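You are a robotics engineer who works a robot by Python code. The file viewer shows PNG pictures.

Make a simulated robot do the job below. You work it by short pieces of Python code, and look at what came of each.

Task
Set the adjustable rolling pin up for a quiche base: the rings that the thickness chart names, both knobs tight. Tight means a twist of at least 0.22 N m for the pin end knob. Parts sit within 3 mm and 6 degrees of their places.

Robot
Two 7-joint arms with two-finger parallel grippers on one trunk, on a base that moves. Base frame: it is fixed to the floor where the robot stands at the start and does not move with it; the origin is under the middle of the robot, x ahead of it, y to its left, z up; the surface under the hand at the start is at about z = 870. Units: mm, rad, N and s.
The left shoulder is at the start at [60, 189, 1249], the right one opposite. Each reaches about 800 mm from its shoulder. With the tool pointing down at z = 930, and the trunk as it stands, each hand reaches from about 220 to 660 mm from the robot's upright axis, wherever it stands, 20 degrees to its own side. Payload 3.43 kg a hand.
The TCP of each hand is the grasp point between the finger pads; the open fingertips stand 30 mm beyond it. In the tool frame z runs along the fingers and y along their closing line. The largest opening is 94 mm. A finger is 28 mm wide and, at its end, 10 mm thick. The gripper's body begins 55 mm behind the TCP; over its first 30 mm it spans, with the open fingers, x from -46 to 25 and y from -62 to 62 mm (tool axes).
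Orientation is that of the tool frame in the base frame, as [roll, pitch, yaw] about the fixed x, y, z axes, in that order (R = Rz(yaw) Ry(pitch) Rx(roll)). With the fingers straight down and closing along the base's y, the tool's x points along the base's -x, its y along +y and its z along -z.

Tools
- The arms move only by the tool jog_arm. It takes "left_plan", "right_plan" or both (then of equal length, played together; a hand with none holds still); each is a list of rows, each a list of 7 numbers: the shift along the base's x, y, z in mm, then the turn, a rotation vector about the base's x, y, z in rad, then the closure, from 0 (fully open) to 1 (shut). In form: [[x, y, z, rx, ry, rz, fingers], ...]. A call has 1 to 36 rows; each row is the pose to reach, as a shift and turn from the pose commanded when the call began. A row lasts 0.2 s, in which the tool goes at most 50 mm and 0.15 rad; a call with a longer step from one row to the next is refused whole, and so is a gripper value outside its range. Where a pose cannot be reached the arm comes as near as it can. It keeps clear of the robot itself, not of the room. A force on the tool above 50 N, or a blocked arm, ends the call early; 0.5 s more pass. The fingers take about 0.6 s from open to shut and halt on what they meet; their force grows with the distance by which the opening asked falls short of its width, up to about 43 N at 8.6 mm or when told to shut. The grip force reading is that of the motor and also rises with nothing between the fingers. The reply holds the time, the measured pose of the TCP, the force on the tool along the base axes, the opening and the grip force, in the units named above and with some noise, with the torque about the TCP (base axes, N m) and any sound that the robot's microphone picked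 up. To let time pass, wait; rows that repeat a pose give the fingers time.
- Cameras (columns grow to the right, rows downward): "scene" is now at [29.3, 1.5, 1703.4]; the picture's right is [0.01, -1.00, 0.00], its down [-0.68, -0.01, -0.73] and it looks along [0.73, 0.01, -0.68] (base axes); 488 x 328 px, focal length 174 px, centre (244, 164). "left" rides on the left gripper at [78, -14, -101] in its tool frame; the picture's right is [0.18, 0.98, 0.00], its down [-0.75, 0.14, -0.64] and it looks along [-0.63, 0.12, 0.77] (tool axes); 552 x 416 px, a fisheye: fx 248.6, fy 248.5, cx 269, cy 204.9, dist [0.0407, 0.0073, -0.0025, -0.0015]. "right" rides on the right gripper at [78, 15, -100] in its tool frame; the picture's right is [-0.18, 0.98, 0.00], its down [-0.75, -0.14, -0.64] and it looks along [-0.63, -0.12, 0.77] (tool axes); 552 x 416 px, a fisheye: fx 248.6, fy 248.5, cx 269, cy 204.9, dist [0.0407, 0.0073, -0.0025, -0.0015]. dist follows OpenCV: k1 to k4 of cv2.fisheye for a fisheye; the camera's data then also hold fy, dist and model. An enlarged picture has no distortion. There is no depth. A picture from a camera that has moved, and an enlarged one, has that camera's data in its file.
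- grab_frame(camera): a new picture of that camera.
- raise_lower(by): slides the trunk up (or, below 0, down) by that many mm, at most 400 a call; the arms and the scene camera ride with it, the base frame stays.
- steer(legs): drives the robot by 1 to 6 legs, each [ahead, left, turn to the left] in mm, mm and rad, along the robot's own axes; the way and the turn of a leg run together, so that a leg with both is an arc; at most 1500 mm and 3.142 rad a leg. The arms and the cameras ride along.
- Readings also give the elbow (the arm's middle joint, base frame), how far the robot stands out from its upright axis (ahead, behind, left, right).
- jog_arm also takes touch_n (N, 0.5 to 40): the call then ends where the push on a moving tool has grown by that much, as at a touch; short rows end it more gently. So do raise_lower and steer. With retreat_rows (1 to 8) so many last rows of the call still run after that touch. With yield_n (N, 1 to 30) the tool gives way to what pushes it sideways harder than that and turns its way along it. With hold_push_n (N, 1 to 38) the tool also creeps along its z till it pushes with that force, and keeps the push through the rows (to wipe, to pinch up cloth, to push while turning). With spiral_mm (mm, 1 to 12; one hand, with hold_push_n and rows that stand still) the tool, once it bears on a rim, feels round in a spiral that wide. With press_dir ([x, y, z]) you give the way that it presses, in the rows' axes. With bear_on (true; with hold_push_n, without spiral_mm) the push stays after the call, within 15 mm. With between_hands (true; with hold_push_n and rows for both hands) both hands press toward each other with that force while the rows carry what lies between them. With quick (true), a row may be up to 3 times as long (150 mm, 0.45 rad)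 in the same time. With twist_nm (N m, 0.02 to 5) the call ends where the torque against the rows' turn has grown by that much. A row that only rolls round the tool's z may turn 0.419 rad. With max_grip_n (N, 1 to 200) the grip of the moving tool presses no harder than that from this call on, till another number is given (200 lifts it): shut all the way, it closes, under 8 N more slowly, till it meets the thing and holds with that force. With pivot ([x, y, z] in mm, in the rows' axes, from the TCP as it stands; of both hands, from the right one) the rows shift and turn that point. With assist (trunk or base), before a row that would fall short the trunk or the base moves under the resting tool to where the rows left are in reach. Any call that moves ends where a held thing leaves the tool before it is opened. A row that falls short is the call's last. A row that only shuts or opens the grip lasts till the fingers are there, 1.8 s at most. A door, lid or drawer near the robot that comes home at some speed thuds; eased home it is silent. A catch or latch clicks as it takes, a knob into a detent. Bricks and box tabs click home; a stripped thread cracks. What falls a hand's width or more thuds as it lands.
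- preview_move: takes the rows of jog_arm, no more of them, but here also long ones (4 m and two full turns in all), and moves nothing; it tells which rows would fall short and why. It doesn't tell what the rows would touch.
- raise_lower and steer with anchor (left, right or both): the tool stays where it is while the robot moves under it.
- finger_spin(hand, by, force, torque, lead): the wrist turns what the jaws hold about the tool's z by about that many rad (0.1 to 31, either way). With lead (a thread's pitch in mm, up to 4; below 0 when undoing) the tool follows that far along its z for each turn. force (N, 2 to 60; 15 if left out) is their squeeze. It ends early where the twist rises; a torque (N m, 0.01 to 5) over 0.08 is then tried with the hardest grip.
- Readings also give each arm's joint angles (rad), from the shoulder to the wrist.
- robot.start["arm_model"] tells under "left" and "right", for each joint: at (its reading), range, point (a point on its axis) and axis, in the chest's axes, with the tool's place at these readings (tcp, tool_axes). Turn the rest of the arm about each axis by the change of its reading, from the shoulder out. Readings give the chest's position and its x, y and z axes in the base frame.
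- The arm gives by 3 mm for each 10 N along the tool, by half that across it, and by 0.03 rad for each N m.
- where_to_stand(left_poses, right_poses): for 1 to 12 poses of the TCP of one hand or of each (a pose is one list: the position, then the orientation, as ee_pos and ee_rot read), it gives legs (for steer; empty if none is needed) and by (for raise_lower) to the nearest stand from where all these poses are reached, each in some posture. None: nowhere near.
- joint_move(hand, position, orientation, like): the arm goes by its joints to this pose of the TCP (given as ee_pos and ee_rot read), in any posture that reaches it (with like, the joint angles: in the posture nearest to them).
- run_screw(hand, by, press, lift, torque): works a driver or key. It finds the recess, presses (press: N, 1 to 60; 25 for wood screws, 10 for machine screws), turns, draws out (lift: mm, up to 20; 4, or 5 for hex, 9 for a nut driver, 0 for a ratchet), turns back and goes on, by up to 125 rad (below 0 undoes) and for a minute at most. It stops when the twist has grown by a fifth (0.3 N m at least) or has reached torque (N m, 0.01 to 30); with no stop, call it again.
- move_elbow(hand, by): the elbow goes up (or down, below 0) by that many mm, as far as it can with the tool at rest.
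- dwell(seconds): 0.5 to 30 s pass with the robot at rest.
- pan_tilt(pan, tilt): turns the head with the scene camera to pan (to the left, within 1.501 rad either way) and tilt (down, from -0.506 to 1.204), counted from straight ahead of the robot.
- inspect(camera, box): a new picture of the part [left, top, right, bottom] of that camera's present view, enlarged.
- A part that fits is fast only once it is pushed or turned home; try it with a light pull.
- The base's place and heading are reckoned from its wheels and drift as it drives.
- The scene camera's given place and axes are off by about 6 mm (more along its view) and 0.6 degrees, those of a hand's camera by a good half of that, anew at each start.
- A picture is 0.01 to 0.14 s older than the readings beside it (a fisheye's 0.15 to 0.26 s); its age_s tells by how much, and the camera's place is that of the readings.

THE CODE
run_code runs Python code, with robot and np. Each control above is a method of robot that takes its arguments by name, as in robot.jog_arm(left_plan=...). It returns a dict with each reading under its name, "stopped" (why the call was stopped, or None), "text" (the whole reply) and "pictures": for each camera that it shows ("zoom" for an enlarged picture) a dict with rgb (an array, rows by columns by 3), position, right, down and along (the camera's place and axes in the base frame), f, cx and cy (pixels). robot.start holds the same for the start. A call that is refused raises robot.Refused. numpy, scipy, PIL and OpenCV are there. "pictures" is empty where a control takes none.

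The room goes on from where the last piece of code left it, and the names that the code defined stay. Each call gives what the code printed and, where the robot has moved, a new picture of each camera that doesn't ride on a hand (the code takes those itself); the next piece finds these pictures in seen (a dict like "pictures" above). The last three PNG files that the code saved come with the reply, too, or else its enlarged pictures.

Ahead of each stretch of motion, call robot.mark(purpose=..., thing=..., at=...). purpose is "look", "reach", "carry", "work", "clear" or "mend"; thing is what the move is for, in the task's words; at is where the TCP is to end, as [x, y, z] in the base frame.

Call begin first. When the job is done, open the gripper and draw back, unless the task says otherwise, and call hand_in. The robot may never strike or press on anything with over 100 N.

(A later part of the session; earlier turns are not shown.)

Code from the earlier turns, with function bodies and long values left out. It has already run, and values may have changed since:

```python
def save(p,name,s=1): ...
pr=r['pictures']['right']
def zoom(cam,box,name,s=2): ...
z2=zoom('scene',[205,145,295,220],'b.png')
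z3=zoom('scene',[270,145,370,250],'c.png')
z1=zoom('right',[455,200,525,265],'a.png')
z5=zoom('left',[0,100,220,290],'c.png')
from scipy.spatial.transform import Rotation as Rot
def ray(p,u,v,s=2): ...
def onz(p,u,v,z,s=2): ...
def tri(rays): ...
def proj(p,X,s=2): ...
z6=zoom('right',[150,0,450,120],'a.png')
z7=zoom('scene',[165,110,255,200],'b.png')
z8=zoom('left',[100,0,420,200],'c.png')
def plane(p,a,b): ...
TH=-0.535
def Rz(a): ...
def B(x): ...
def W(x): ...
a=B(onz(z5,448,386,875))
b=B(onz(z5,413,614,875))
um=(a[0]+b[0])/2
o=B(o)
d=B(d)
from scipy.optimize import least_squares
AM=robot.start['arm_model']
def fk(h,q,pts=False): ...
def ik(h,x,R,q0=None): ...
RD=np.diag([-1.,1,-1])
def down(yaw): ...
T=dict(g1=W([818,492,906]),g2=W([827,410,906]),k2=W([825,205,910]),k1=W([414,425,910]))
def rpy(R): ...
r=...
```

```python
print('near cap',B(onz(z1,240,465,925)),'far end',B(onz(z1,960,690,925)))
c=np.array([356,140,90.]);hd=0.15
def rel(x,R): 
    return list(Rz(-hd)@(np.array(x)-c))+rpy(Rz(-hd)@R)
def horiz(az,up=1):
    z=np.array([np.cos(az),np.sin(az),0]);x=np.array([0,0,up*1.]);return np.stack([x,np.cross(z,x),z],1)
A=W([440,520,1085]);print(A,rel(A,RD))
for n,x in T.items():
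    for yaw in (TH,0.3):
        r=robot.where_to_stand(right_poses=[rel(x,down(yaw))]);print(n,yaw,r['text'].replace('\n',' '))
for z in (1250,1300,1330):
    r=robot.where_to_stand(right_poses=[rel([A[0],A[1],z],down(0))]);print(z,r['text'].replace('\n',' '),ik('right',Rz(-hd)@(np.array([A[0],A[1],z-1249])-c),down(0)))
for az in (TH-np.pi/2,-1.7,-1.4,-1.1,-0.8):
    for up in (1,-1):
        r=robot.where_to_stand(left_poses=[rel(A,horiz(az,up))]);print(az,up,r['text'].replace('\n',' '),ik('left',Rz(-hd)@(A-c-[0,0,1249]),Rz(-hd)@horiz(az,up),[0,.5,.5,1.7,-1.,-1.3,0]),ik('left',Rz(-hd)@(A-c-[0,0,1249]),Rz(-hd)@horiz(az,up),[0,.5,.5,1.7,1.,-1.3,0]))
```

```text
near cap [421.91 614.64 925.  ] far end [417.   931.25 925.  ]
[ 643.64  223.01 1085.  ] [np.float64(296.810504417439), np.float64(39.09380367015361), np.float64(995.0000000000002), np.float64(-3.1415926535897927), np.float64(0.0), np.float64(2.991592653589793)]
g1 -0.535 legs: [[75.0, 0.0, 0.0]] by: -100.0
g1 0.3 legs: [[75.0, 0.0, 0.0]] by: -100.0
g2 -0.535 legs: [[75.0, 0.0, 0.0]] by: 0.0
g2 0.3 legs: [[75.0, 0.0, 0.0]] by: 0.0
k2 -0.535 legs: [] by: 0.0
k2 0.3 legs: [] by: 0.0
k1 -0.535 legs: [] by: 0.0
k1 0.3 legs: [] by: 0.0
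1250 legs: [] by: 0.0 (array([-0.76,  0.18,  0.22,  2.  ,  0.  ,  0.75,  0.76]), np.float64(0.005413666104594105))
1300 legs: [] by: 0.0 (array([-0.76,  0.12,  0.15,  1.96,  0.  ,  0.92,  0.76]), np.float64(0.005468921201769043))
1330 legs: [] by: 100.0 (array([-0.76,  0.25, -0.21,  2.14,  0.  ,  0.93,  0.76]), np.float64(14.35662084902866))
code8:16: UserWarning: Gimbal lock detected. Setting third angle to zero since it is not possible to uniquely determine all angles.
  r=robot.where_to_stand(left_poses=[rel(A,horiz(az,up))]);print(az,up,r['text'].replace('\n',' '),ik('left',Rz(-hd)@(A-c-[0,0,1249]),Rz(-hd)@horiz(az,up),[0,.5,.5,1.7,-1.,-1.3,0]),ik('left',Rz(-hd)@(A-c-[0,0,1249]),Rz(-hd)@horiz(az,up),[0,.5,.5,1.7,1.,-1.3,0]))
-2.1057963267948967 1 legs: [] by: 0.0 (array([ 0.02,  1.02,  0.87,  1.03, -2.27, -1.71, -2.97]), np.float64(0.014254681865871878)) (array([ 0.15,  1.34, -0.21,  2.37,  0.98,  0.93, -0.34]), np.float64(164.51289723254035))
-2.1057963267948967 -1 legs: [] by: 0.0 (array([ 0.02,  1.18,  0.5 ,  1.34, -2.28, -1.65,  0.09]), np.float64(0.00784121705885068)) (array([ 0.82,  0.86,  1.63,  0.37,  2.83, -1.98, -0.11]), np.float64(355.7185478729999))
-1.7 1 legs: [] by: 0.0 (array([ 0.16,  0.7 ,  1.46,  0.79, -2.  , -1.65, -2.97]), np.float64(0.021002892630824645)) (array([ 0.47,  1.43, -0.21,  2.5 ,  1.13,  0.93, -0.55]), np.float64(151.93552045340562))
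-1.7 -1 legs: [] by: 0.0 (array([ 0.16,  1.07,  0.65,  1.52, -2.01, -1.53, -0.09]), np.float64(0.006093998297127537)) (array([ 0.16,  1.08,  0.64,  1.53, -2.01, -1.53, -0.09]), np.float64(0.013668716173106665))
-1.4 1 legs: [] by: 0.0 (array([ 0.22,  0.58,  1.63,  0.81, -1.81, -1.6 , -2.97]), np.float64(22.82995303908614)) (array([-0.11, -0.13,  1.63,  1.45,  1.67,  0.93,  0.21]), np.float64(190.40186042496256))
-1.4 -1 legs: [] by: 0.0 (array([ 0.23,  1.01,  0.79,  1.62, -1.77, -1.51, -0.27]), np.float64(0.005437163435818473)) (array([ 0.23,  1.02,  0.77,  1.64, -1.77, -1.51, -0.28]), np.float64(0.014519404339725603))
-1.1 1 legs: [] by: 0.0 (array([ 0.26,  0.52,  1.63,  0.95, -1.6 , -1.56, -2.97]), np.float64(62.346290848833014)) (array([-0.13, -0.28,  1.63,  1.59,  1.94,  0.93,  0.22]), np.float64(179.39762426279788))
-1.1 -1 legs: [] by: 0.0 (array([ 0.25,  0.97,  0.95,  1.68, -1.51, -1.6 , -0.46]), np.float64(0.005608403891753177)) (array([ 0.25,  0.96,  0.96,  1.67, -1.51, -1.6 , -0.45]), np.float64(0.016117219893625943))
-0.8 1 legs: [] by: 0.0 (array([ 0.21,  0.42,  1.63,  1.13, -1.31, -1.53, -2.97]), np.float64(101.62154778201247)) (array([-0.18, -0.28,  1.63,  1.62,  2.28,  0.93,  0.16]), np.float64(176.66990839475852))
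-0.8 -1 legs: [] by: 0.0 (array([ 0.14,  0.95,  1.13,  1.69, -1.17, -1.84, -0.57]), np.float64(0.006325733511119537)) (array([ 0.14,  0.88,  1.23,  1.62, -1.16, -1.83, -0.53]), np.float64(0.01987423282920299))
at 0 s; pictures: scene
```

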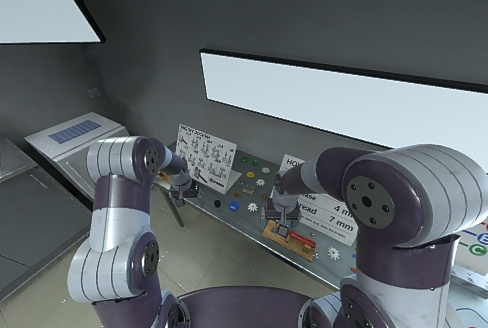

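```python
import warnings; warnings.filterwarnings('ignore')
S=robot.start
def Rof(e): return Rot.from_euler('xyz',e).as_matrix()
def prev(h,x,R,S=S):
    row=list(np.array(x)-S[h+'_ee_pos'])+list(Rot.from_matrix(R@Rof(S[h+'_ee_rot']).T).as_rotvec())+[0]
    r=robot.preview_move(**{h+'_plan':[[float(v) for v in row]]});return r
for d in (480,500,520,540,560):
    for z in (806,):
        r=prev('right',[58+d,-189,z],down(-0.6));print(d,z,r['text'])
for z in (1200,1220,1240,1260,1280):
    r=prev('right',[297,39,z],down(0));print(z,r['text'])
for x in (170,190,210):
    r=prev('right',[x,-10,810],down(0.3));print(x,r['text'])
print(r.keys())
```

```text
480 806 every row is in reach
500 806 every row is in reach
520 806 every row is in reach
540 806 every row is in reach
560 806 right hand would fall short: row 1 (row 1: joint 6 at its end (1 is at the shoulder); short by 15.0 mm and 0.017 rad; the last pose is in reach with the trunk moved by -50.0 mm; with assist the robot looks for a place from which the rows are in reach)
1200 every row is in reach
1220 every row is in reach
1240 right hand would fall short: row 1 (row 1: joint 6 at its end (1 is at the shoulder); short by 18.0 mm and 0.0 rad; the last pose is in reach with the trunk moved by 50.0 mm; with assist the robot looks for a place from which the rows are in reach)
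1260 right hand would fall short: row 1 (row 1: joint 6 at its end (1 is at the shoulder); short by 45.0 mm and 0.0 rad; the last pose is in reach with the trunk moved by 50.0 mm; with assist the robot looks for a place from which the rows are in reach)
1280 right hand would fall short: row 1 (row 1: joint 6 at its end (1 is at the shoulder); short by 70.0 mm and 0.0 rad; the last pose is in reach with the trunk moved by 100.0 mm; with assist the robot looks for a place from which the rows are in reach)
170 right hand would fall short: row 1 (row 1: the arm would meet the robot's body; short by 235.0 mm and 0.192 rad; the last pose is in reach with the trunk moved by -400.0 mm; with assist the robot looks for a place from which the rows are in reach)
190 right hand would fall short: row 1 (row 1: the arm would meet the robot's body; short by 208.0 mm and 0.175 rad; another posture of the arm reaches the last pose; with assist the robot looks for a place from which the rows are in reach)
210 right hand would fall short: row 1 (row 1: the arm would meet the robot's body; short by 178.0 mm and 0.14 rad; another posture of the arm reaches the last pose; with assist the robot looks for a place from which the rows are in reach)
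dict_keys(['stopped', 'text', 'right hand would fall short', 'pictures'])
at 0 s; pictures: scene
```

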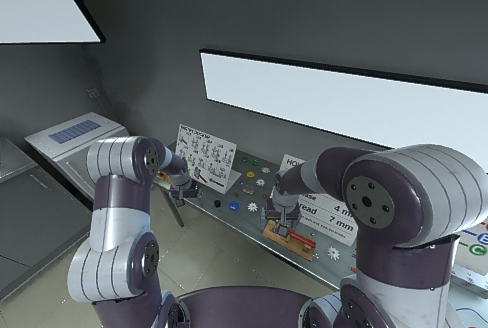

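```python
def prevs(h,poses,S=S):
    rows=[[float(v) for v in list(np.array(x)-S[h+'_ee_pos'])+list(Rot.from_matrix(R@Rof(S[h+'_ee_rot']).T).as_rotvec())+[0]] for x,R in poses]
    return robot.preview_move(**{h+'_plan':rows})['text']
for yaw in (0,0.6,1.0,1.5,-0.7):
  for y in (-10,):
    for x in (210,230,250,270,290):
        t=prevs('right',[([330,y,1150],down(yaw)),([330,y,860],down(yaw)),([x,y,860],down(yaw)),([x,y,810],down(yaw))])
        t2=prevs('right',[([330,y,1200],down(yaw)),([x,y,1200],down(yaw)),([x,y,1000],down(yaw)),([x,y,810],down(yaw))])
        print(yaw,x,y,t[:95].replace('right hand would fall short',''),'|',t2[:95].replace('right hand would fall short',''))
```

```text
0 210 -10 every row is in reach | : row 3, 4 (row 3: the arm would meet the robot's body; short by 56.
0 230 -10 every row is in reach | : row 3, 4 (row 3: the arm would meet the robot's body; short by 55.
0 250 -10 every row is in reach | : row 3, 4 (row 3: the arm would meet the robot's body; short by 54.
0 270 -10 every row is in reach | every row is in reach
0 290 -10 every row is in reach | every row is in reach
0.6 210 -10 every row is in reach | : row 3, 4 (row 3: the arm would meet the robot's body; short by 81.
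0.6 230 -10 every row is in reach | : row 3, 4 (row 3: the arm would meet the robot's body; short by 55.
0.6 250 -10 every row is in reach | : row 3, 4 (row 3: the arm would meet the robot's body; short by 45.
0.6 270 -10 every row is in reach | every row is in reach
0.6 290 -10 every row is in reach | every row is in reach
1.0 210 -10 every row is in reach | : row 3, 4 (row 3: the arm would meet the robot's body; short by 180
1.0 230 -10 every row is in reach | : row 3, 4 (row 3: the arm would meet the robot's body; short by 51.
1.0 250 -10 every row is in reach | every row is in reach
1.0 270 -10 every row is in reach | every row is in reach
1.0 290 -10 every row is in reach | every row is in reach
1.5 210 -10 every row is in reach | : row 3, 4 (row 3: the arm would meet the robot's body; short by 177
1.5 230 -10 every row is in reach | every row is in reach
1.5 250 -10 every row is in reach | every row is in reach
1.5 270 -10 every row is in reach | every row is in reach
1.5 290 -10 every row is in reach | every row is in reach
-0.7 210 -10 every row is in reach | : row 3, 4 (row 3: the arm would meet the robot's body; short by 151
-0.7 230 -10 every row is in reach | : row 3, 4 (row 3: the arm would meet the robot's body; short by 45.
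-0.7 250 -10 every row is in reach | every row is in reach
-0.7 270 -10 every row is in reach | every row is in reach
-0.7 290 -10 every row is in reach | every row is in reach
at 0 s; pictures: scene
```

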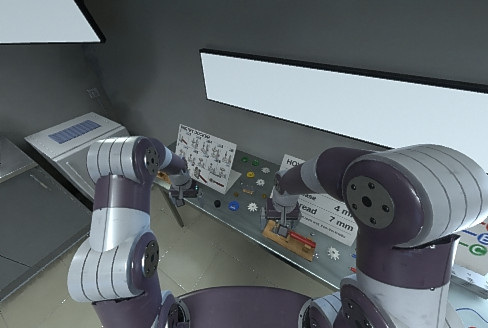

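```python
robot.mark(purpose='reach',thing='rolling pin',at=[755,431,1183])
r=robot.raise_lower(by=100);print(r['stopped'])
S=robot.steer(legs=[[353.6,95.2,0.166]]);print(S['text'])
pl=robot.grab_frame(camera='left')['pictures']['left'];save(pl,'a.png',2)
pr=robot.grab_frame(camera='right')['pictures']['right'];save(pr,'b.png',2)
```

```text
None
clock: 4.4
left_ee_pos: [753.4, 425.8, 1185.4]
left_ee_rot: [-3.141, 0.002, -2.973]
left_force: [-0.1, 0.2, -0.3]
left_torque: [-0.03, 0.04, 0.03]
left_opening: 94.0
left_grip_force: 0.1
left_joint angles: [0.108, 0.435, 0.344, 1.702, 0.0, 0.663, -0.11]
left_elbow: [567.6, 376.5, 1581.3]
right_ee_pos: [686.8, 61.7, 1246.3]
right_ee_rot: [3.141, -0.001, -2.972]
right_force: [1.2, -0.2, 0.7]
right_torque: [0.0, -0.01, 0.01]
right_opening: 94.0
right_grip_force: 0.2
right_joint angles: [-0.269, 0.049, 0.262, 2.19, 0.0, 0.641, 0.269]
right_elbow: [516.0, -16.3, 1644.4]
trunk travel left (down, up): [-921.0, 69.0]
robot x, y, heading: [343.0, 120.1, 0.167]
stands out: [500.0, 253.0, 293.0, 270.0]
chest position: [344.9, 121.8, 1349.3]
chest axes: [[0.986, 0.1666, 0.0006], [-0.1666, 0.986, 0.0004], [-0.0005, -0.0005, 1.0]]
head pan, tilt: [0.01, 0.752]
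at 4 s; pictures: scene, a.png, b.png
```

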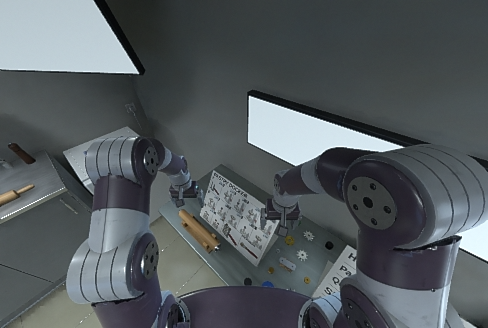

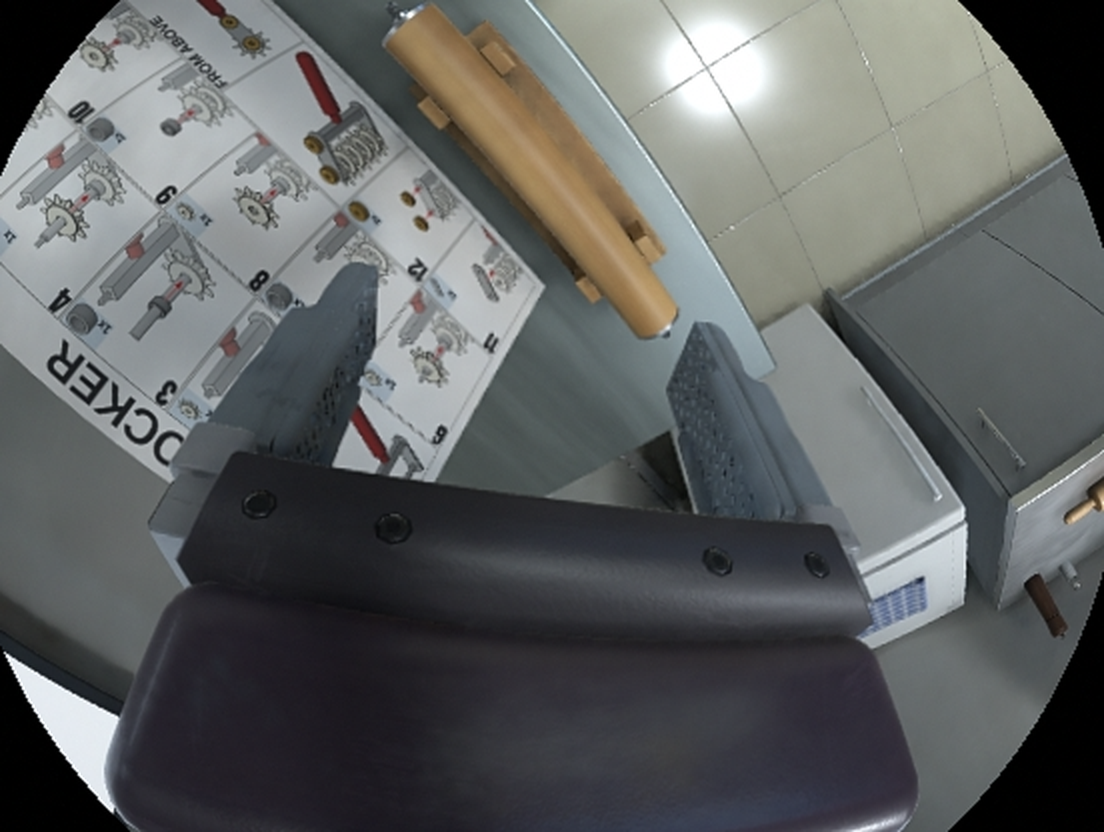

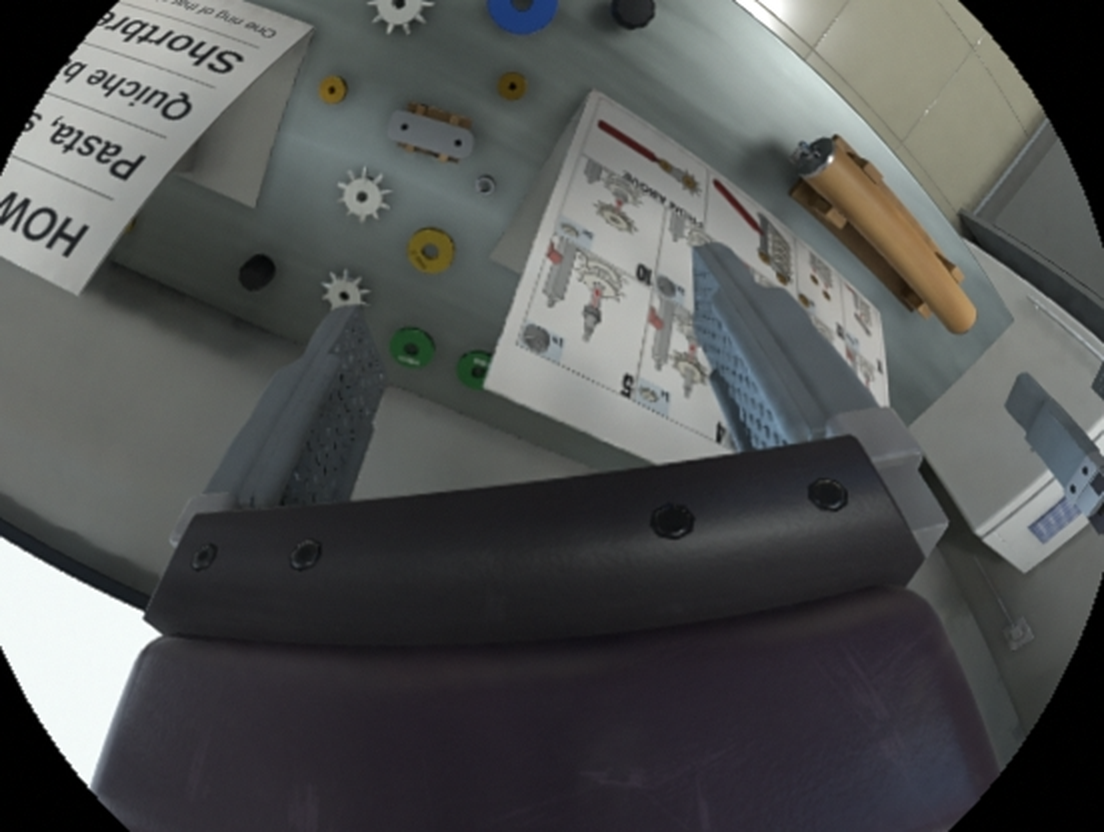

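```python
PICS={}
def zoom(cam,box,name,s=2,key=None):
    r=robot.inspect(camera=cam,box=[float(b) for b in box]); p=r['pictures']['zoom']; 
    p['cam']=cam; p['S']={k:v for k,v in S.items() if k not in('pictures','text')}
    if name: save(p,name,s)
    if key: PICS[key]=p
    return p
a1=zoom('left',[170,0,360,190],'a.png',key='a1')
a2=zoom('scene',[160,200,240,256],'b.png',key='a2')
a3=zoom('right',[385,55,500,175],'c.png',key='a3')
print(robot.inspect(camera='left',box=[170,0,360,190]).keys())
for p in (a1,a2,a3): print({k:v for k,v in p.items() if k not in('rgb','S')})
```

```text
dict_keys(['stopped', 'text', '2.13 times; it has an f, cx and cy of its own', 'pictures'])
{'position': array([ 680.2,  399.3, 1285.9]), 'right': array([-0.35,  0.94, -0.  ]), 'down': array([0.72, 0.26, 0.64]), 'along': array([ 0.6 ,  0.22, -0.77]), 'f': 530.5, 'cx': 288.6, 'cy': 583.7, 'age_s': 0.205, 'cam': 'left'}
{'position': array([ 370.3,  126.6, 1803.3]), 'right': array([ 0.18, -0.98, -0.  ]), 'down': array([-0.67, -0.12, -0.73]), 'along': array([ 0.72,  0.13, -0.68]), 'f': 1017.3, 'cx': 501.7, 'cy': -210.9, 'age_s': 0.043, 'cam': 'scene'}
{'position': array([ 606.6,   64.3, 1346.5]), 'right': array([0.02, 1.  , 0.  ]), 'down': array([ 0.77, -0.01,  0.64]), 'along': array([ 0.64, -0.01, -0.77]), 'f': 561.6, 'cx': -281.5, 'cy': 582.5, 'age_s': 0.222, 'cam': 'right'}
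at 4 s; pictures: a.png, b.png, c.png
```

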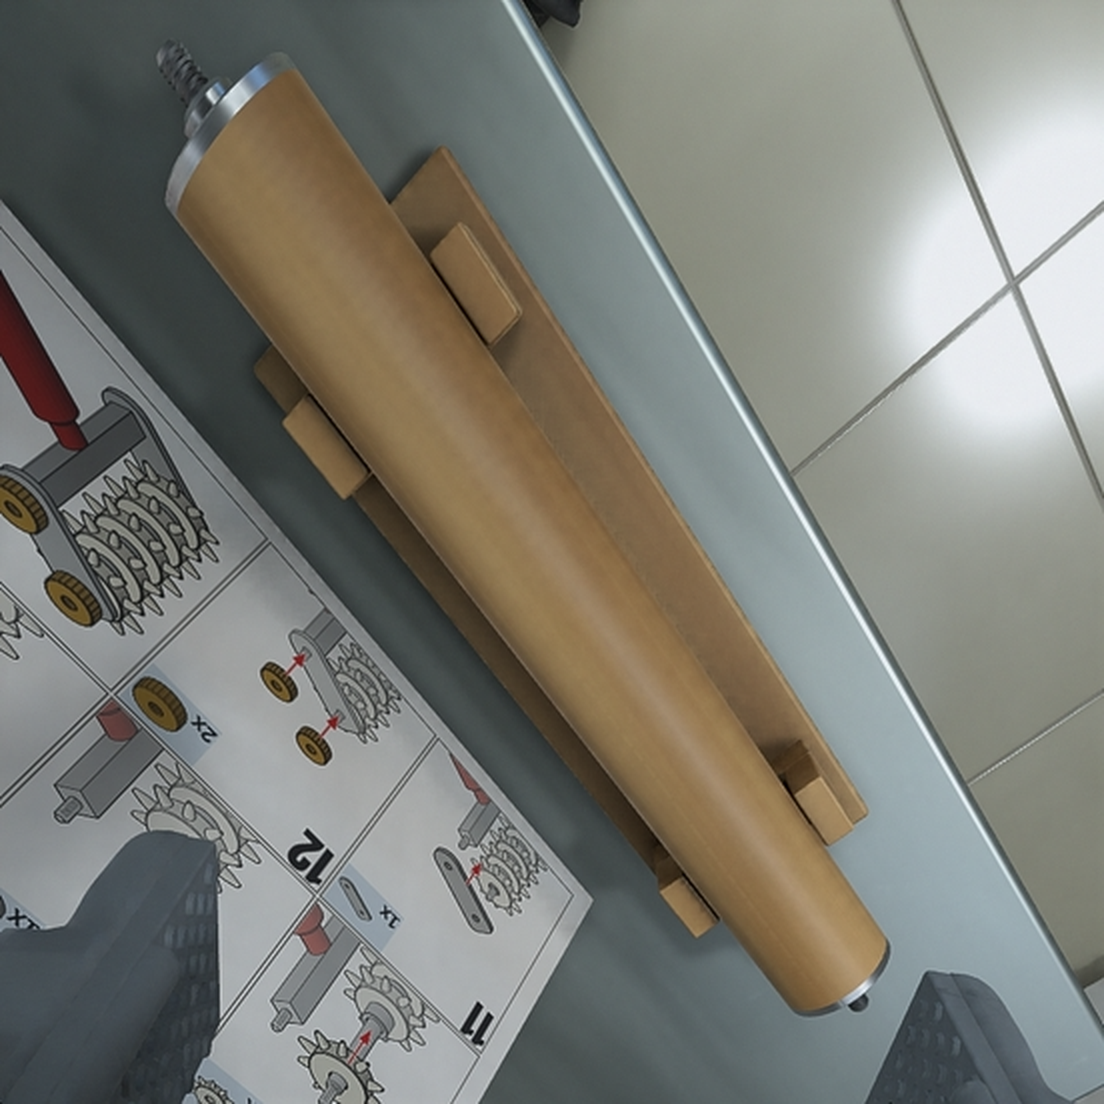

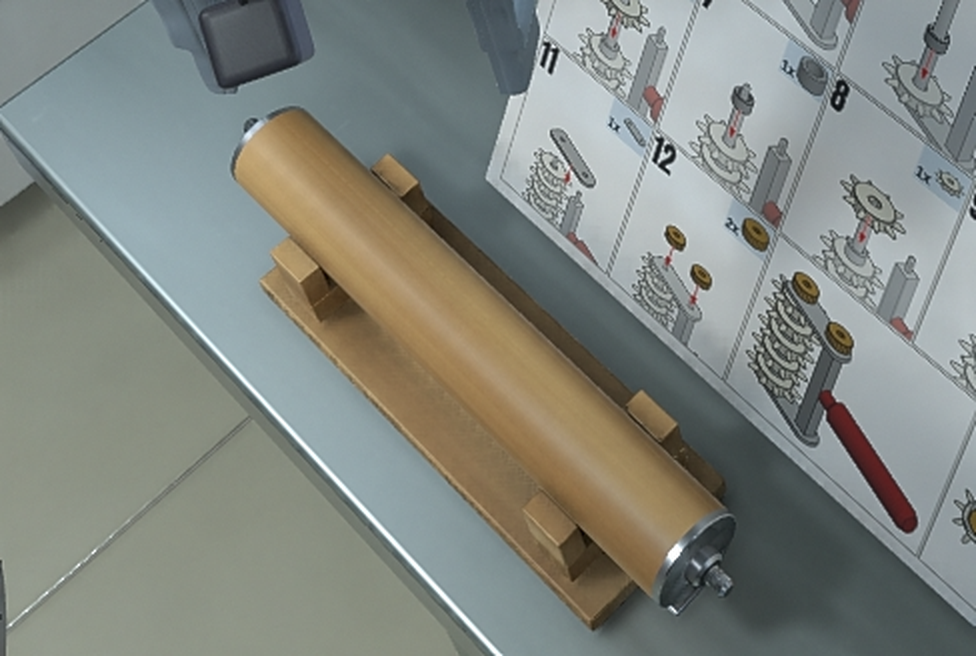

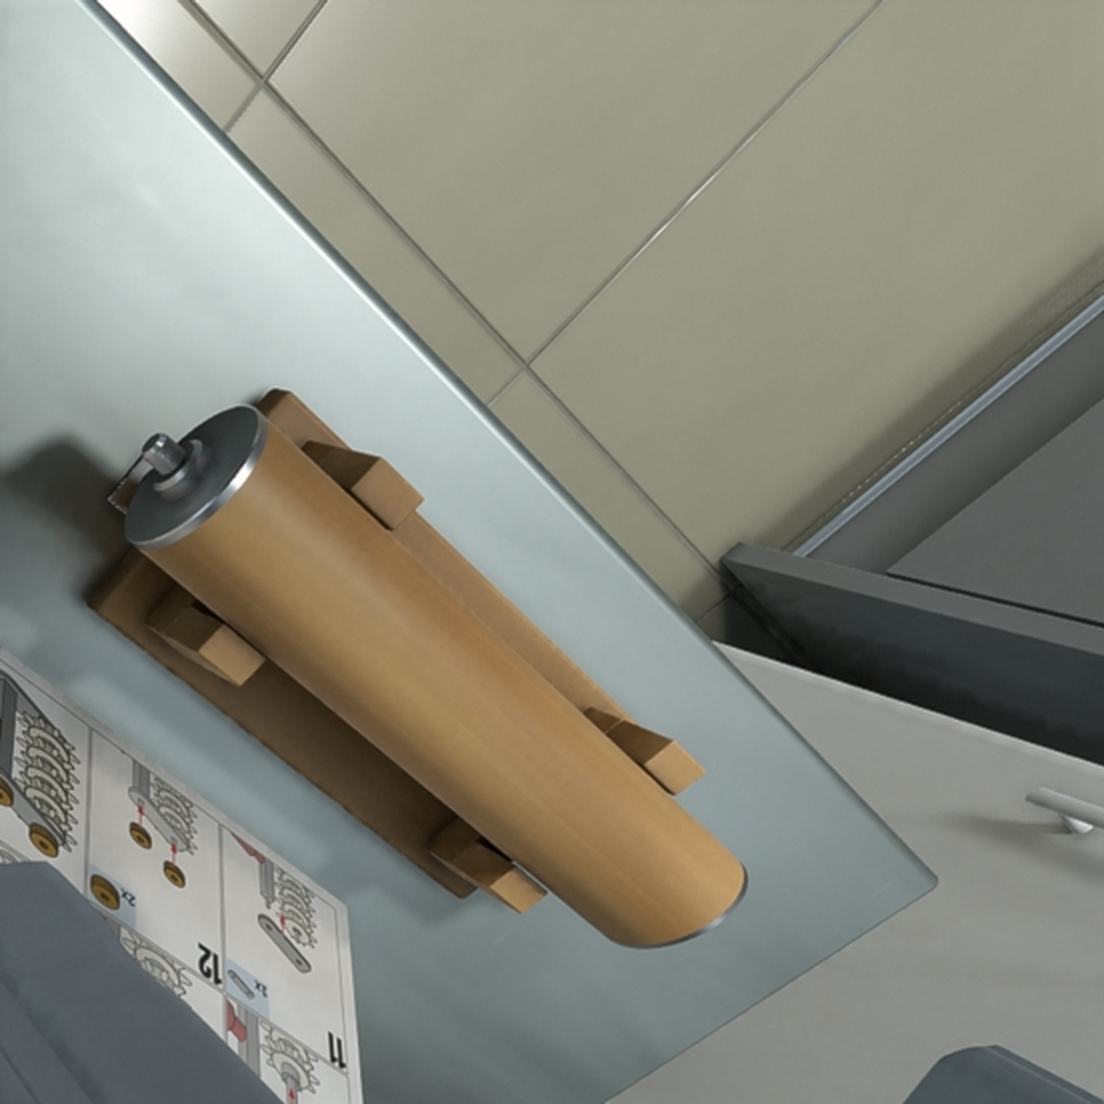

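```python
a4=zoom('right',[110,90,260,210],'a.png',key='a4')
a5=zoom('scene',[235,210,345,295],'b.png',key='a5')
a6=zoom('right',[150,0,340,130],'c.png',key='a6')
```

```text
at 4 s; pictures: a.png, b.png, c.png
```

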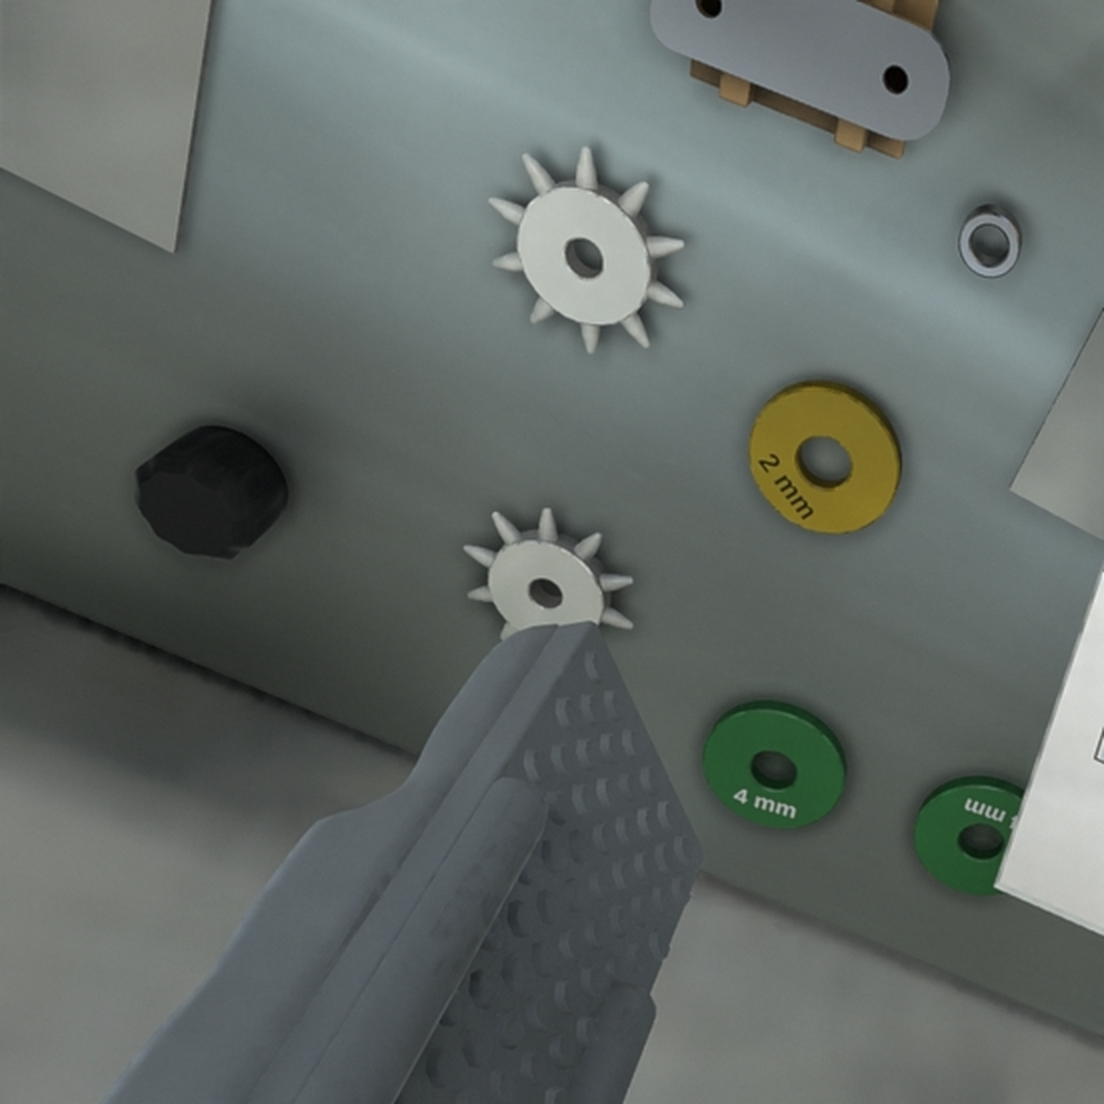

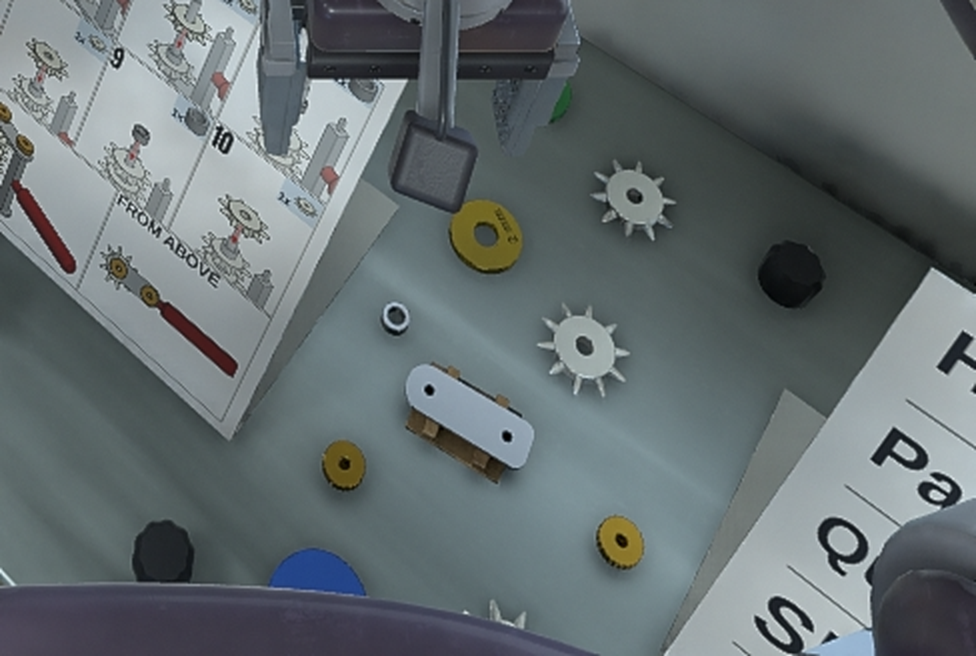

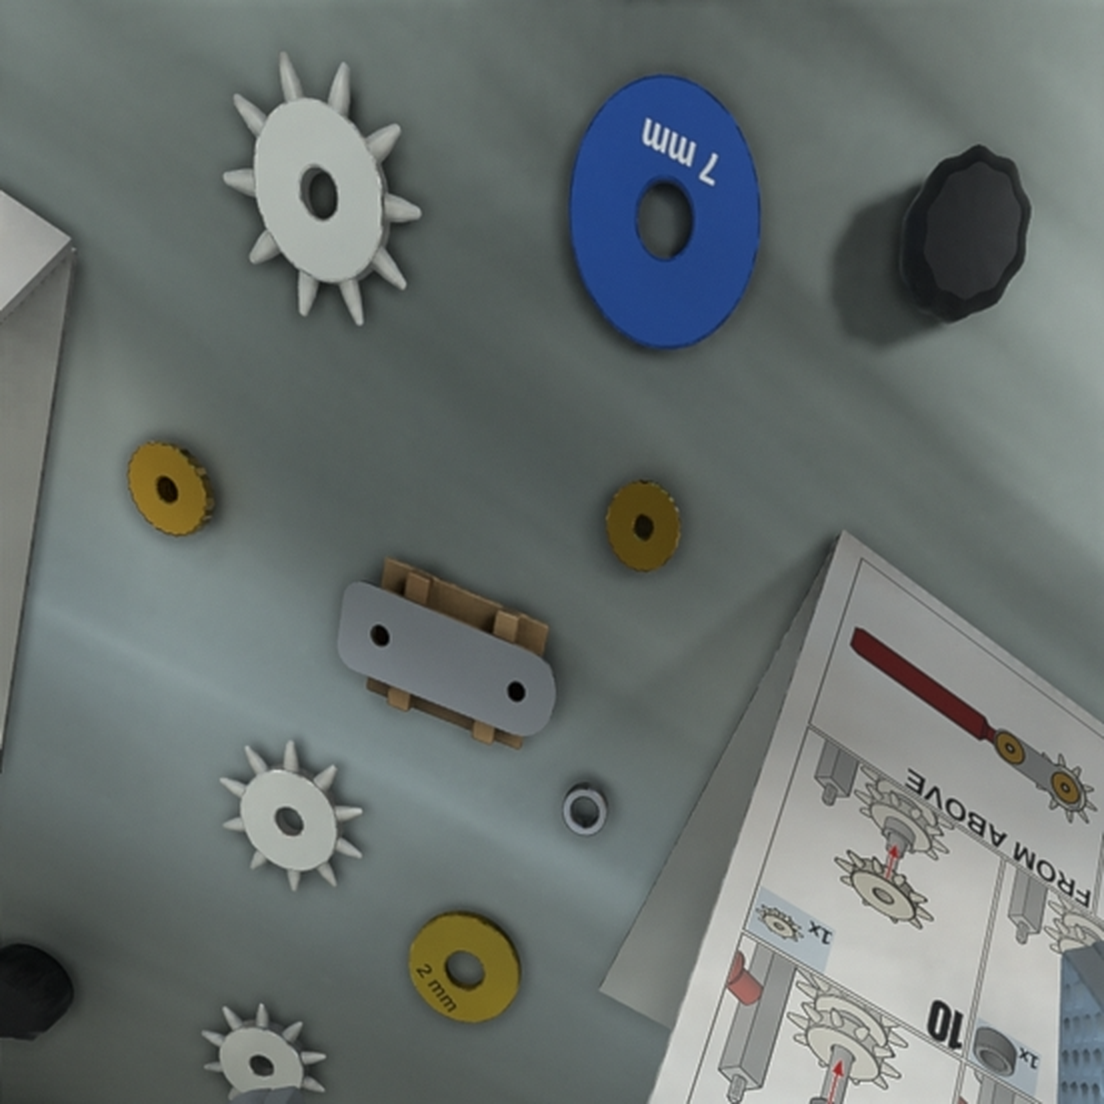

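```python
OBS={ # point: [(pic,u,v)]
'cardL':[('a1',593,901),('a2',486,178),('a3',346,908)],
'base_nf':[('a1',442,149),('a2',592,624),('a3',288,393)],
'base_ff':[('a1',867,817),('a2',261,281)],
'base_nb':[('a1',255,371),('a3',97,610)],
'post1a':[('a1',460,223),('a2',524,510)],
'post_nf_near':[('a1',460,223),('a2',557,548),('a3',381,457)],
'post_nf_far':[('a1',520,313),('a2',524,510),('a3',423,497)],
'post_ff_far':[('a1',853,828),('a2',272,254),('a3',705,772)],
'post_nb_far':[('a1',344,499),('a2',641,390),('a3',241,686)],
'post_fb_far':[('a1',697,937),('a2',386,154),('a3',522,913)],
'studtip':[('a1',168,50),('a2',724,588),('a3',155,443)],
'star2':[('a4',584,258),('a5',585,346),('a6',289,821)],
'star3':[('a4',546,593),('a5',635,196),('a6',262,1065)],
'yellow':[('a4',824,462),('a5',486,234),('a6',464,970)],
'hole1':[('a4',895,79),('a5',429,389),('a6',516,691)],
'hole2':[('a5',507,436),('a6',380,635)],
'brass1':[('a5',344,464),('a6',644,526)],
'brass2':[('a5',621,540),('a6',167,489)],
'cardR':[('a5',230,440),('a6',842,531)],
'cardRb':[('a5',400,207),('a6',599,990),('a4',1011,490)],
'card2b':[('a5',784,389),('a4',174,252)],
}
del OBS['post1a']
for n,o in OBS.items():
    x,e=tri([ray(PICS[k],u,v) for k,u,v in o]);print(n,x,B(x),e)
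# pin silhouettes
sil=[('a1',(180,222),(790,1003)),('a1',(300,75),(886,938)),('a2',(237,182),(652,597)),('a2',(308,114),(724,504)),('a3',(140,552),(615,938)),('a3',(265,416),(741,862))]
PL=[plane(PICS[k],a,b) for k,a,b in sil]
def f(x):
    return [abs((W([x[i],v,x[2]])-o)@n)-x[3] for o,n in PL for i,v in ((0,620),(1,920))]
s=least_squares(f,[422,422,925,22]);print(s.x,s.fun)
```

```text
cardL [856.47 475.58 882.78] [494.33 845.79 882.78] [5.44, 4.09, 5.3]
base_nf [662.19 356.57 882.58] [387.87 644.35 882.58] [5.52, 2.58, 6.52]
base_ff [795.74 572.31 862.74] [392.76 898.04 862.74] [4.39, 4.39]
base_nb [729.23 315.27 881.19] [466.59 643.   881.19] [5.33, 5.33]
post_nf_near [675.35 369.55 923.49] [392.56 662.23 923.49] [5.47, 3.3, 6.31]
post_nf_far [687.24 389.12 923.57] [392.83 685.13 923.57] [5.14, 3.08, 6.62]
post_ff_far [779.34 543.78 925.65] [393.2  865.13 925.65] [6.58, 3.34, 5.44]
post_nb_far [745.07 354.79 926.49] [460.08 685.08 926.49] [4.64, 3.57, 6.21]
post_fb_far [836.54 509.86 927.41] [459.7  865.12 927.41] [6.08, 4.8, 5.24]
studtip [670.62 295.78 924.33] [426.11 596.36 924.33] [4.43, 4.21, 7.01]
star2 [709.56 -82.38 949.92] [652.41 290.89 949.92] [1.91, 3.92, 2.02]
star3 [ 812.67 -126.3   930.55] [763.51 305.68 930.55] [4.04, 8.38, 4.35]
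yellow [ 733.38  -12.55 1024.04] [ 637.3   363.11 1024.04] [1.25, 2.53, 1.29]
hole1 [668.86   5.08 959.5 ] [572.81 345.38 959.5 ] [1.06, 2.02, 0.97]
hole2 [654.57 -38.09 950.48] [582.53 300.96 950.48] [0.38, 0.38]
brass1 [630.25  47.66 927.98] [517.88 362.33 927.98] [2.64, 2.64]
brass2 [ 619.03 -102.14  929.18] [584.61 227.74 929.18] [1.88, 1.88]
cardR [635.09 112.76 908.86] [488.86 420.8  908.86] [4.17, 4.17]
cardRb [ 727.41   34.63 1054.23] [ 608.11  400.66 1054.23] [3.84, 2.1, 1.74]
card2b [ 718.48 -209.16  913.78] [724.72 186.38 913.78] [4.97, 4.97]
[425.96 425.34 942.56  20.89] [ 2.2   4.3  -3.02 -5.8   2.91  4.74 -0.99 -3.84 -0.31 -1.42  1.05  0.19]
at 4 s; pictures: none, as the robot has not moved
```

```python
for k,p,c in (('z1',z1,'right'),('z2',z2,'scene'),('z3',z3,'scene'),('z5',z5,'left'),('z6',z6,'right'),('z7',z7,'scene'),('z8',z8,'left')):
    p['cam']=c;p['stand0']=True;PICS[k]=p
def add(n,*o): OBS.setdefault(n,[]);OBS[n]=[x for x in OBS[n] if x[0] not in [y[0] for y in o]]+list(o)
add('star1',('z2',512,537),('z5',616,404),('z6',545,1041),('a6',319,192),('z8',63,746))
add('blue',('z2',347,528),('z5',851,453),('a6',665,218))
add('star2',('z2',581,323),('z5',629,653))
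add('star3',('z2',626,215))
add('yellow',('z2',493,259))
add('brass2',('z2',612,443),('z5',521,508))
add('brass1',('z2',367,428))
add('hole1',('z2',442,366));add('hole2',('z2',512,387),('z5',677,594))
add('g1',('z2',443,124),('a4',981,841));add('g2',('z2',537,153),('a4',774,769))
add('cardR',('z2',265,431));add('cardRb',('z2',414,253))
add('card2b',('z5',413,614));add('card2f',('z5',448,386),('z6',442,1059),('a6',72,242))
add('screw',('z6',460,919),('z5',351,91))
add('cardL',('z1',418,652))
add('cardTR',('z7',683,253),('a4',995,887))
add('card2T',('z3',269,57),('a5',932,267))
add('studtip',('z1',185,446))
add('post_nf_far',('z1',542,450));add('post_ff_far',('z1',946,595));add('post_nb_far',('z1',303,598));add('post_fb_far',('z1',694,721))
CAL={c:np.zeros(6) for c in('scene','left','right')}
def camgeom(p,cal,b0=None,dp=None):
    Rc=np.stack([p['right'],p['down'],p['along']],1);u,_,vt=np.linalg.svd(Rc);Rc=u@vt
    d=cal[p['cam']];o=np.array(p['position'])+Rc@d[:3];Rc=Rc@Rot.from_rotvec(d[3:]/1000).as_matrix()
    if dp is not None: o=o+dp[:3];Rc=Rot.from_rotvec(dp[3:]/1000).as_matrix()@Rc
    if p.get('stand0') and b0 is not None:
        Q=Rz(b0[2]/1000);o=Q@o+[b0[0],b0[1],0];Rc=Q@Rc
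    return o,Rc
PTS={};ONTABLE={'cardR':1,'cardL':1,'cardRb':0,'card2b':0,'card2f':1,'g1':6,'g2':6,'yellow':6,'blue':6}
EXTRA=[]
def ba(verbose=True):
    global CAL,B0,ZT,DP
    names=[n for n in OBS if len(OBS[n])>1]
    vk=lambda p:(p['cam'],tuple(np.round(np.array(p['position'])/5).astype(int)) if 'S' not in p else p['S']['clock'])
    views=sorted({vk(PICS[k]) for n in names for k,_,_ in OBS[n]},key=str)
    keys=sorted({k for n in names for k,_,_ in OBS[n]})
    X0=[PTS.get(n,tri([ray(PICS[k],u,v) for k,u,v in OBS[n]])[0]) for n in names]
    byk={k:([i for i,n in enumerate(names) for kk,u,v in OBS[n] if kk==k],np.array([[u,v] for n in names for kk,u,v in OBS[n] if kk==k],float)) for k in keys}
    nv=len(views)
    def un(x): return {'scene':x[0:6],'left':x[6:12],'right':x[12:18]},x[18:21],x[21],x[22:22+6*nv].reshape(-1,6),x[22+6*nv:].reshape(-1,3)
    def f(x,ret=False):
        cal,b0,zt,dp,X=un(x);res=[];out={}
        for k in keys:
            p=PICS[k];o,Rc=camgeom(p,cal,b0,dp[views.index(vk(p))]);idx,uv=byk[k]
            c=(X[idx]-o)@Rc;q=(c[:,:2]/c[:,2:]*p['f']+[p['cx'],p['cy']]+0.5)*2-0.5
            res.append((q-uv).ravel()/1.2);out[k]={names[i]:e for i,e in zip(idx,q-uv)}
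        if ret: return out
        res+= [cal['scene']/[4,4,6,7,7,7],cal['left']/[2.2,2.2,3.5,4,4,4],cal['right']/[2.2,2.2,3.5,4,4,4],b0/[6,6,10],(dp/[.4,.4,.4,1.2,1.2,1.2]).ravel()]
        res.append([(X[i][2]-zt-ONTABLE[n])/1.0 for i,n in enumerate(names) if n in ONTABLE])
        for e in EXTRA: res.append(e(cal,dict(zip(names,X)),zt))
        return np.concatenate(res)
    x0=np.r_[CAL['scene'],CAL['left'],CAL['right'],0,0,0,872,np.zeros(6*nv),np.ravel(X0)]
    s=least_squares(f,x0,loss='soft_l1',f_scale=2.0)
    CAL,B0,ZT,dp,X=un(s.x);PTS.update(zip(names,X));DP=dict(zip(views,dp))
    sd=np.sqrt(np.diag(np.linalg.inv(s.jac.T@s.jac)))
    for i,c in enumerate(('scene','left','right')): print(c,CAL[c],'+-',sd[6*i:6*i+6])
    print('base',B0,'table',round(ZT,1),'+-',round(sd[21],1),'cost',s.cost)
    if verbose:
        for i,n in enumerate(names): print(n,X[i],B(X[i]),sd[22+6*nv+3*i:25+6*nv+3*i])
    for k,o in f(s.x,True).items():
        for n,e in o.items():
            if np.linalg.norm(e)>3: print('  outlier',k,n,e)
def C(p):
    o,Rc=camgeom(p,CAL,B0);q=dict(p);q.update(position=o,right=Rc[:,0],down=Rc[:,1],along=Rc[:,2]);return q
import time;t=time.time();ba();print(time.time()-t)
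PL=[plane(C(PICS[k]),a,b) for k,a,b in sil]
s=least_squares(f,[422,422,925,22]);print(s.x,s.fun)
```

```text
scene [ 3.62  3.44 -3.38 -0.67  6.29  9.69] +- [2.67 2.74 3.84 2.48 3.1  2.9 ]
left [ 0.95 -1.43 -2.4   1.7   2.42 -0.42] +- [1.85 1.84 2.89 3.14 2.87 2.74]
right [ 0.77  2.9   3.58 -2.54 -5.46 -1.4 ] +- [1.82 1.91 2.64 2.71 2.54 2.58]
base [-6.2  -2.65 -3.93] table 871.3 +- 4.2 cost 34.54258624739771
cardL [861.72 476.06 872.58] [498.6  848.88 872.58] [3.   2.67 4.35]
base_nf [663.09 354.99 877.5 ] [389.45 643.46 877.5 ] [2.41 2.11 4.23]
base_ff [790.61 565.86 871.1 ] [391.64 889.88 871.1 ] [3.26 3.7  6.47]
base_nb [731.23 314.26 877.61] [468.83 643.15 877.61] [2.5  2.04 4.28]
post_nf_near [676.37 367.68 918.85] [394.4  661.14 918.85] [2.38 2.09 3.97]
post_nf_far [688.31 387.47 920.01] [394.58 684.26 920.01] [2.4  2.15 3.91]
post_ff_far [782.42 543.69 919.66] [395.89 866.63 919.66] [2.74 2.89 4.1 ]
post_nb_far [746.7  352.81 920.97] [462.48 684.21 920.97] [2.49 2.07 3.94]
post_fb_far [840.91 509.71 919.84] [463.54 867.22 919.84] [2.92 2.77 4.12]
studtip [671.12 292.96 918.26] [427.98 594.19 918.26] [2.36 1.94 3.9 ]
star2 [ 732.25 -109.17  878.86] [685.59 279.42 878.86] [2.72 2.98 4.26]
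star3 [ 838.76 -150.95  879.84] [798.53 297.78 879.84] [3.26 3.37 4.7 ]
yellow [795.77 -48.49 877.46] [709.3  364.   877.46] [2.89 2.7  4.31]
hole1 [686.6   -9.33 886.94] [595.41 342.03 886.94] [2.53 2.43 4.38]
hole2 [668.1  -56.42 886.29] [603.51 292.09 886.29] [2.55 2.66 4.14]
brass1 [638.45  40.88 880.73] [528.39 360.68 880.73] [2.45 2.23 4.36]
brass2 [ 625.13 -121.37  881.35] [599.66 214.31 881.35] [2.59 2.99 4.15]
cardR [641.9  110.46 872.78] [495.89 422.29 872.78] [2.41 2.03 4.29]
cardRb [808.66  10.36 871.22] [690.38 421.2  871.22] [2.88 2.44 4.32]
card2b [ 730.15 -234.9   871.3 ] [747.89 170.18 871.3 ] [2.91 3.82 4.3 ]
star1 [555.91 -52.76 877.8 ] [505.14 238.04 877.8 ] [2.55 2.62 4.1 ]
blue [563.46  51.63 876.52] [458.41 331.69 876.52] [2.45 2.2  4.16]
g1 [947.63 -12.27 877.33] [821.47 472.59 877.33] [3.65 2.68 4.34]
g2 [913.1  -87.02 877.11] [829.88 390.68 877.11] [3.53 3.03 4.33]
card2f [ 564.52 -133.57  871.97] [553.74 172.91 871.97] [2.63 3.09 4.19]
screw [ 444.74 -103.77  874.27] [435.5  137.48 874.27] [2.87 3.   4.16]
cardTR [ 768.01   32.71 1141.26] [ 644.02  419.7  1141.26] [3.24 2.09 3.87]
card2T [ 695.57 -214.19 1135.16] [ 707.58  170.37 1135.16] [2.99 3.42 3.72]
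  outlier a2 studtip [2.8  3.39]
2.6934006214141846
[428.43 429.04 922.55  21.8 ] [-0.12  0.2  -0.01 -0.99  0.66  0.31  0.42 -0.23  0.63 -0.9   0.28 -0.26]
at 4 s; pictures: none, as the robot has not moved
```

```python
from scipy.interpolate import PchipInterpolator
from scipy.spatial.transform import Slerp, RotationSpline
def pose(h): return np.array(S[h+'_ee_pos'],float),Rof(S[h+'_ee_rot'])
def clo(mm): return float(np.clip(1-mm/94.,0,1))
GR={'left':0.,'right':0.}
def chest(): return np.array(S['chest position']),np.array(S['chest axes']).T
def dense(h,wps,start=None):
    x0,R0=start or pose(h);X=np.array([x0]+[w[0] for w in wps]);Rs=Rot.from_matrix([R0]+[w[1] for w in wps])
    g=[GR[h]]
    for w in wps: g.append(w[2] if len(w)>2 else g[-1])
    d=[max(np.linalg.norm(X[i+1]-X[i])/45,(Rs[i+1]*Rs[i].inv()).magnitude()/0.135,1e-3) for i in range(len(wps))]
    t=np.r_[0,np.cumsum(d)];tt=np.linspace(0,t[-1],400)
    rv=(Rs*Rs[0].inv()).as_rotvec()
    P=PchipInterpolator(t,X)(tt);Q=Rot.from_rotvec(PchipInterpolator(t,rv)(tt))*Rs[0];G=np.interp(tt,t,g)
    return P,Q,G
def cost(D,v=45,w=0.135):
    P,Q,G=D;return np.r_[0,np.cumsum(np.maximum(np.maximum(np.linalg.norm(np.diff(P,axis=0),axis=1)/v,(Q[1:]*Q[:-1].inv()).magnitude()/w),1e-7))]
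def sample(D,n,v=45,w=0.135):
    P,Q,G=D;c=cost(D,v,w)
    wt=np.minimum(1,np.minimum(np.arange(1,n+1),np.arange(n,0,-1))/2.5);s=np.cumsum(wt)/wt.sum()*c[-1];s=np.minimum(s,c[-1])
    return np.stack([np.interp(s,c,P[:,i]) for i in range(3)],1),Slerp(c,Q)(s),np.interp(s,c,G)
def nrows(D,v=45,w=0.135):
    L=cost(D,v,w)[-1];n=1
    while np.minimum(1,np.minimum(np.arange(1,n+1),np.arange(n,0,-1))/2.5).sum()<L: n+=1
    return n
def torows(h,D,start=None):
    P,Q,G=D;x0,R0=start or pose(h);rv=(Q*Rot.from_matrix(R0).inv()).as_rotvec()
    for i in range(1,len(rv)):
        a=np.linalg.norm(rv[i])
        if a>1e-6:
            alt=rv[i]*(a-2*np.pi)/a
            if np.linalg.norm(alt-rv[i-1])<np.linalg.norm(rv[i]-rv[i-1]): rv[i]=alt
    return [[float(v) for v in np.r_[P[i]-x0,rv[i],G[i]]] for i in range(len(P))]
def mkplan(v=45,w=0.135,**wp):
    D={h:dense(h,x) if isinstance(x,list) else x for h,x in wp.items()};n=max(nrows(d,v,w) for d in D.values())
    D={h:sample(d,n,v,w) for h,d in D.items()}
    return {h+'_plan':torows(h,d) for h,d in D.items()},D
def spheres(h,x,R,op=94,q=None,pin=False):
    sy=15 if h=='right' else -15
    L=[('finger',[0,s*(op/2+5),z],12) for s in(1,-1) for z in(18,-5,-30)]+[('body',[-10,y,z],36) for y in(-40,0,40) for z in(-85,-105)]+[('wrist',[0,0,z],50) for z in(-140,-170,-205)]+[('cam',[88,sy,-112],30)]
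    if pin: L+=[('pin',[a,0,0],26) for a in np.linspace(-160,160,11)]
    out=[(n,x+R@np.array(p,float),r) for n,p,r in L]
    if q is not None:
        c,Rc=chest();P=fk(h,q,True)[2]@Rc.T+c
        out+=[('fore',P[5]+(P[4]-P[5])*t,55) for t in(.3,.6,1)]+[('elbow',P[3],70)]
    return out
def dquad(p,a,e1,e2):
    d=p-a;s=np.clip(d@e1/(e1@e1),0,1);t=np.clip(d@e2/(e2@e2),0,1);return np.linalg.norm(d-s*e1-t*e2)
A_=np.array
def obst(p):
    b=B(p)
    return {'card1':min(dquad(b,A_([497,421,871.]),A_([147,0,271.]),A_([0,428,0.])),dquad(b,A_([690,421,871.]),A_([-75,0,230.]),A_([0,428,0.]))),
            'card2':min(dquad(b,A_([554,171,871.]),A_([153,0,265.]),A_([0,-428,0.])),dquad(b,A_([748,171,871.]),A_([-75,0,230.]),A_([0,-428,0.]))),
            'wall':UW-b[0]}
def check(h,D,pin=False,q0=None,show=False):
    P,Q,G=D;c,Rc=chest();q=np.array(S[h+'_joint angles'] if q0 is None else q0);best={}
    for i in range(len(P)):
        R=Q[i].as_matrix();q,e=ik(h,Rc.T@(P[i]-c),Rc.T@R,q)
        if show: print(i,B(P[i]),q,round(e,1))
        for n,p,r in spheres(h,P[i],R,max(94*(1-G[i]),50),q,pin):
            o=obst(p)
            if n=='pin': 
                o['table']=p[2]-871
                pc=Rc.T@(p-c);o['chest']=np.linalg.norm(np.maximum(np.abs(pc-[0,0,-60])-[130,260,140],0))
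            for k,d in o.items():
                if d-r<best.get(k,(1e9,))[0]: best[k]=(round(float(d-r)),n,i)
    print(h,len(P),'rows',best,'q end',q);return q
for p,pts in ((a4,[(0,585),(415,760),(720,880),(1100,1035)]),(a5,[(600,50),(900,222)])):
    print([B(onz(C(p),u,v,ZT)) for u,v in pts])
UW=895
YP=TH+np.pi/2
plan,D=mkplan(left=[(W([428,764,1010]),down(YP),clo(72))],
              right=[(W([690,350,1205]),down(-0.2),0),(W([780,365,1100]),down(TH+0.1),clo(80)),(W([812,385,1005]),down(TH+0.1),clo(74))])
check('left',D['left']);check('right',D['right'])
print(robot.preview_move(**plan)['text'])
```

```text
[array([894.64, 130.51, 871.26]), array([896.93, 271.42, 871.26]), array([894.65, 390.66, 871.26]), array([894.28, 564.39, 871.26])]
[array([893.73, 368.66, 871.26]), array([905.37, 149.46, 871.26])]
left 11 rows {'card1': (70, 'finger', 10), 'card2': (521, 'cam', 10), 'wall': (389, 'body', 6)} q end [0.14 0.86 0.46 1.48 0.   0.34 0.73]
right 11 rows {'card1': (46, 'finger', 3), 'card2': (125, 'finger', 4), 'wall': (33, 'body', 10)} q end [ 0.23  1.07  0.25  1.32 -0.    0.5   0.38]
every row is in reach
at 4 s; pictures: scene
```

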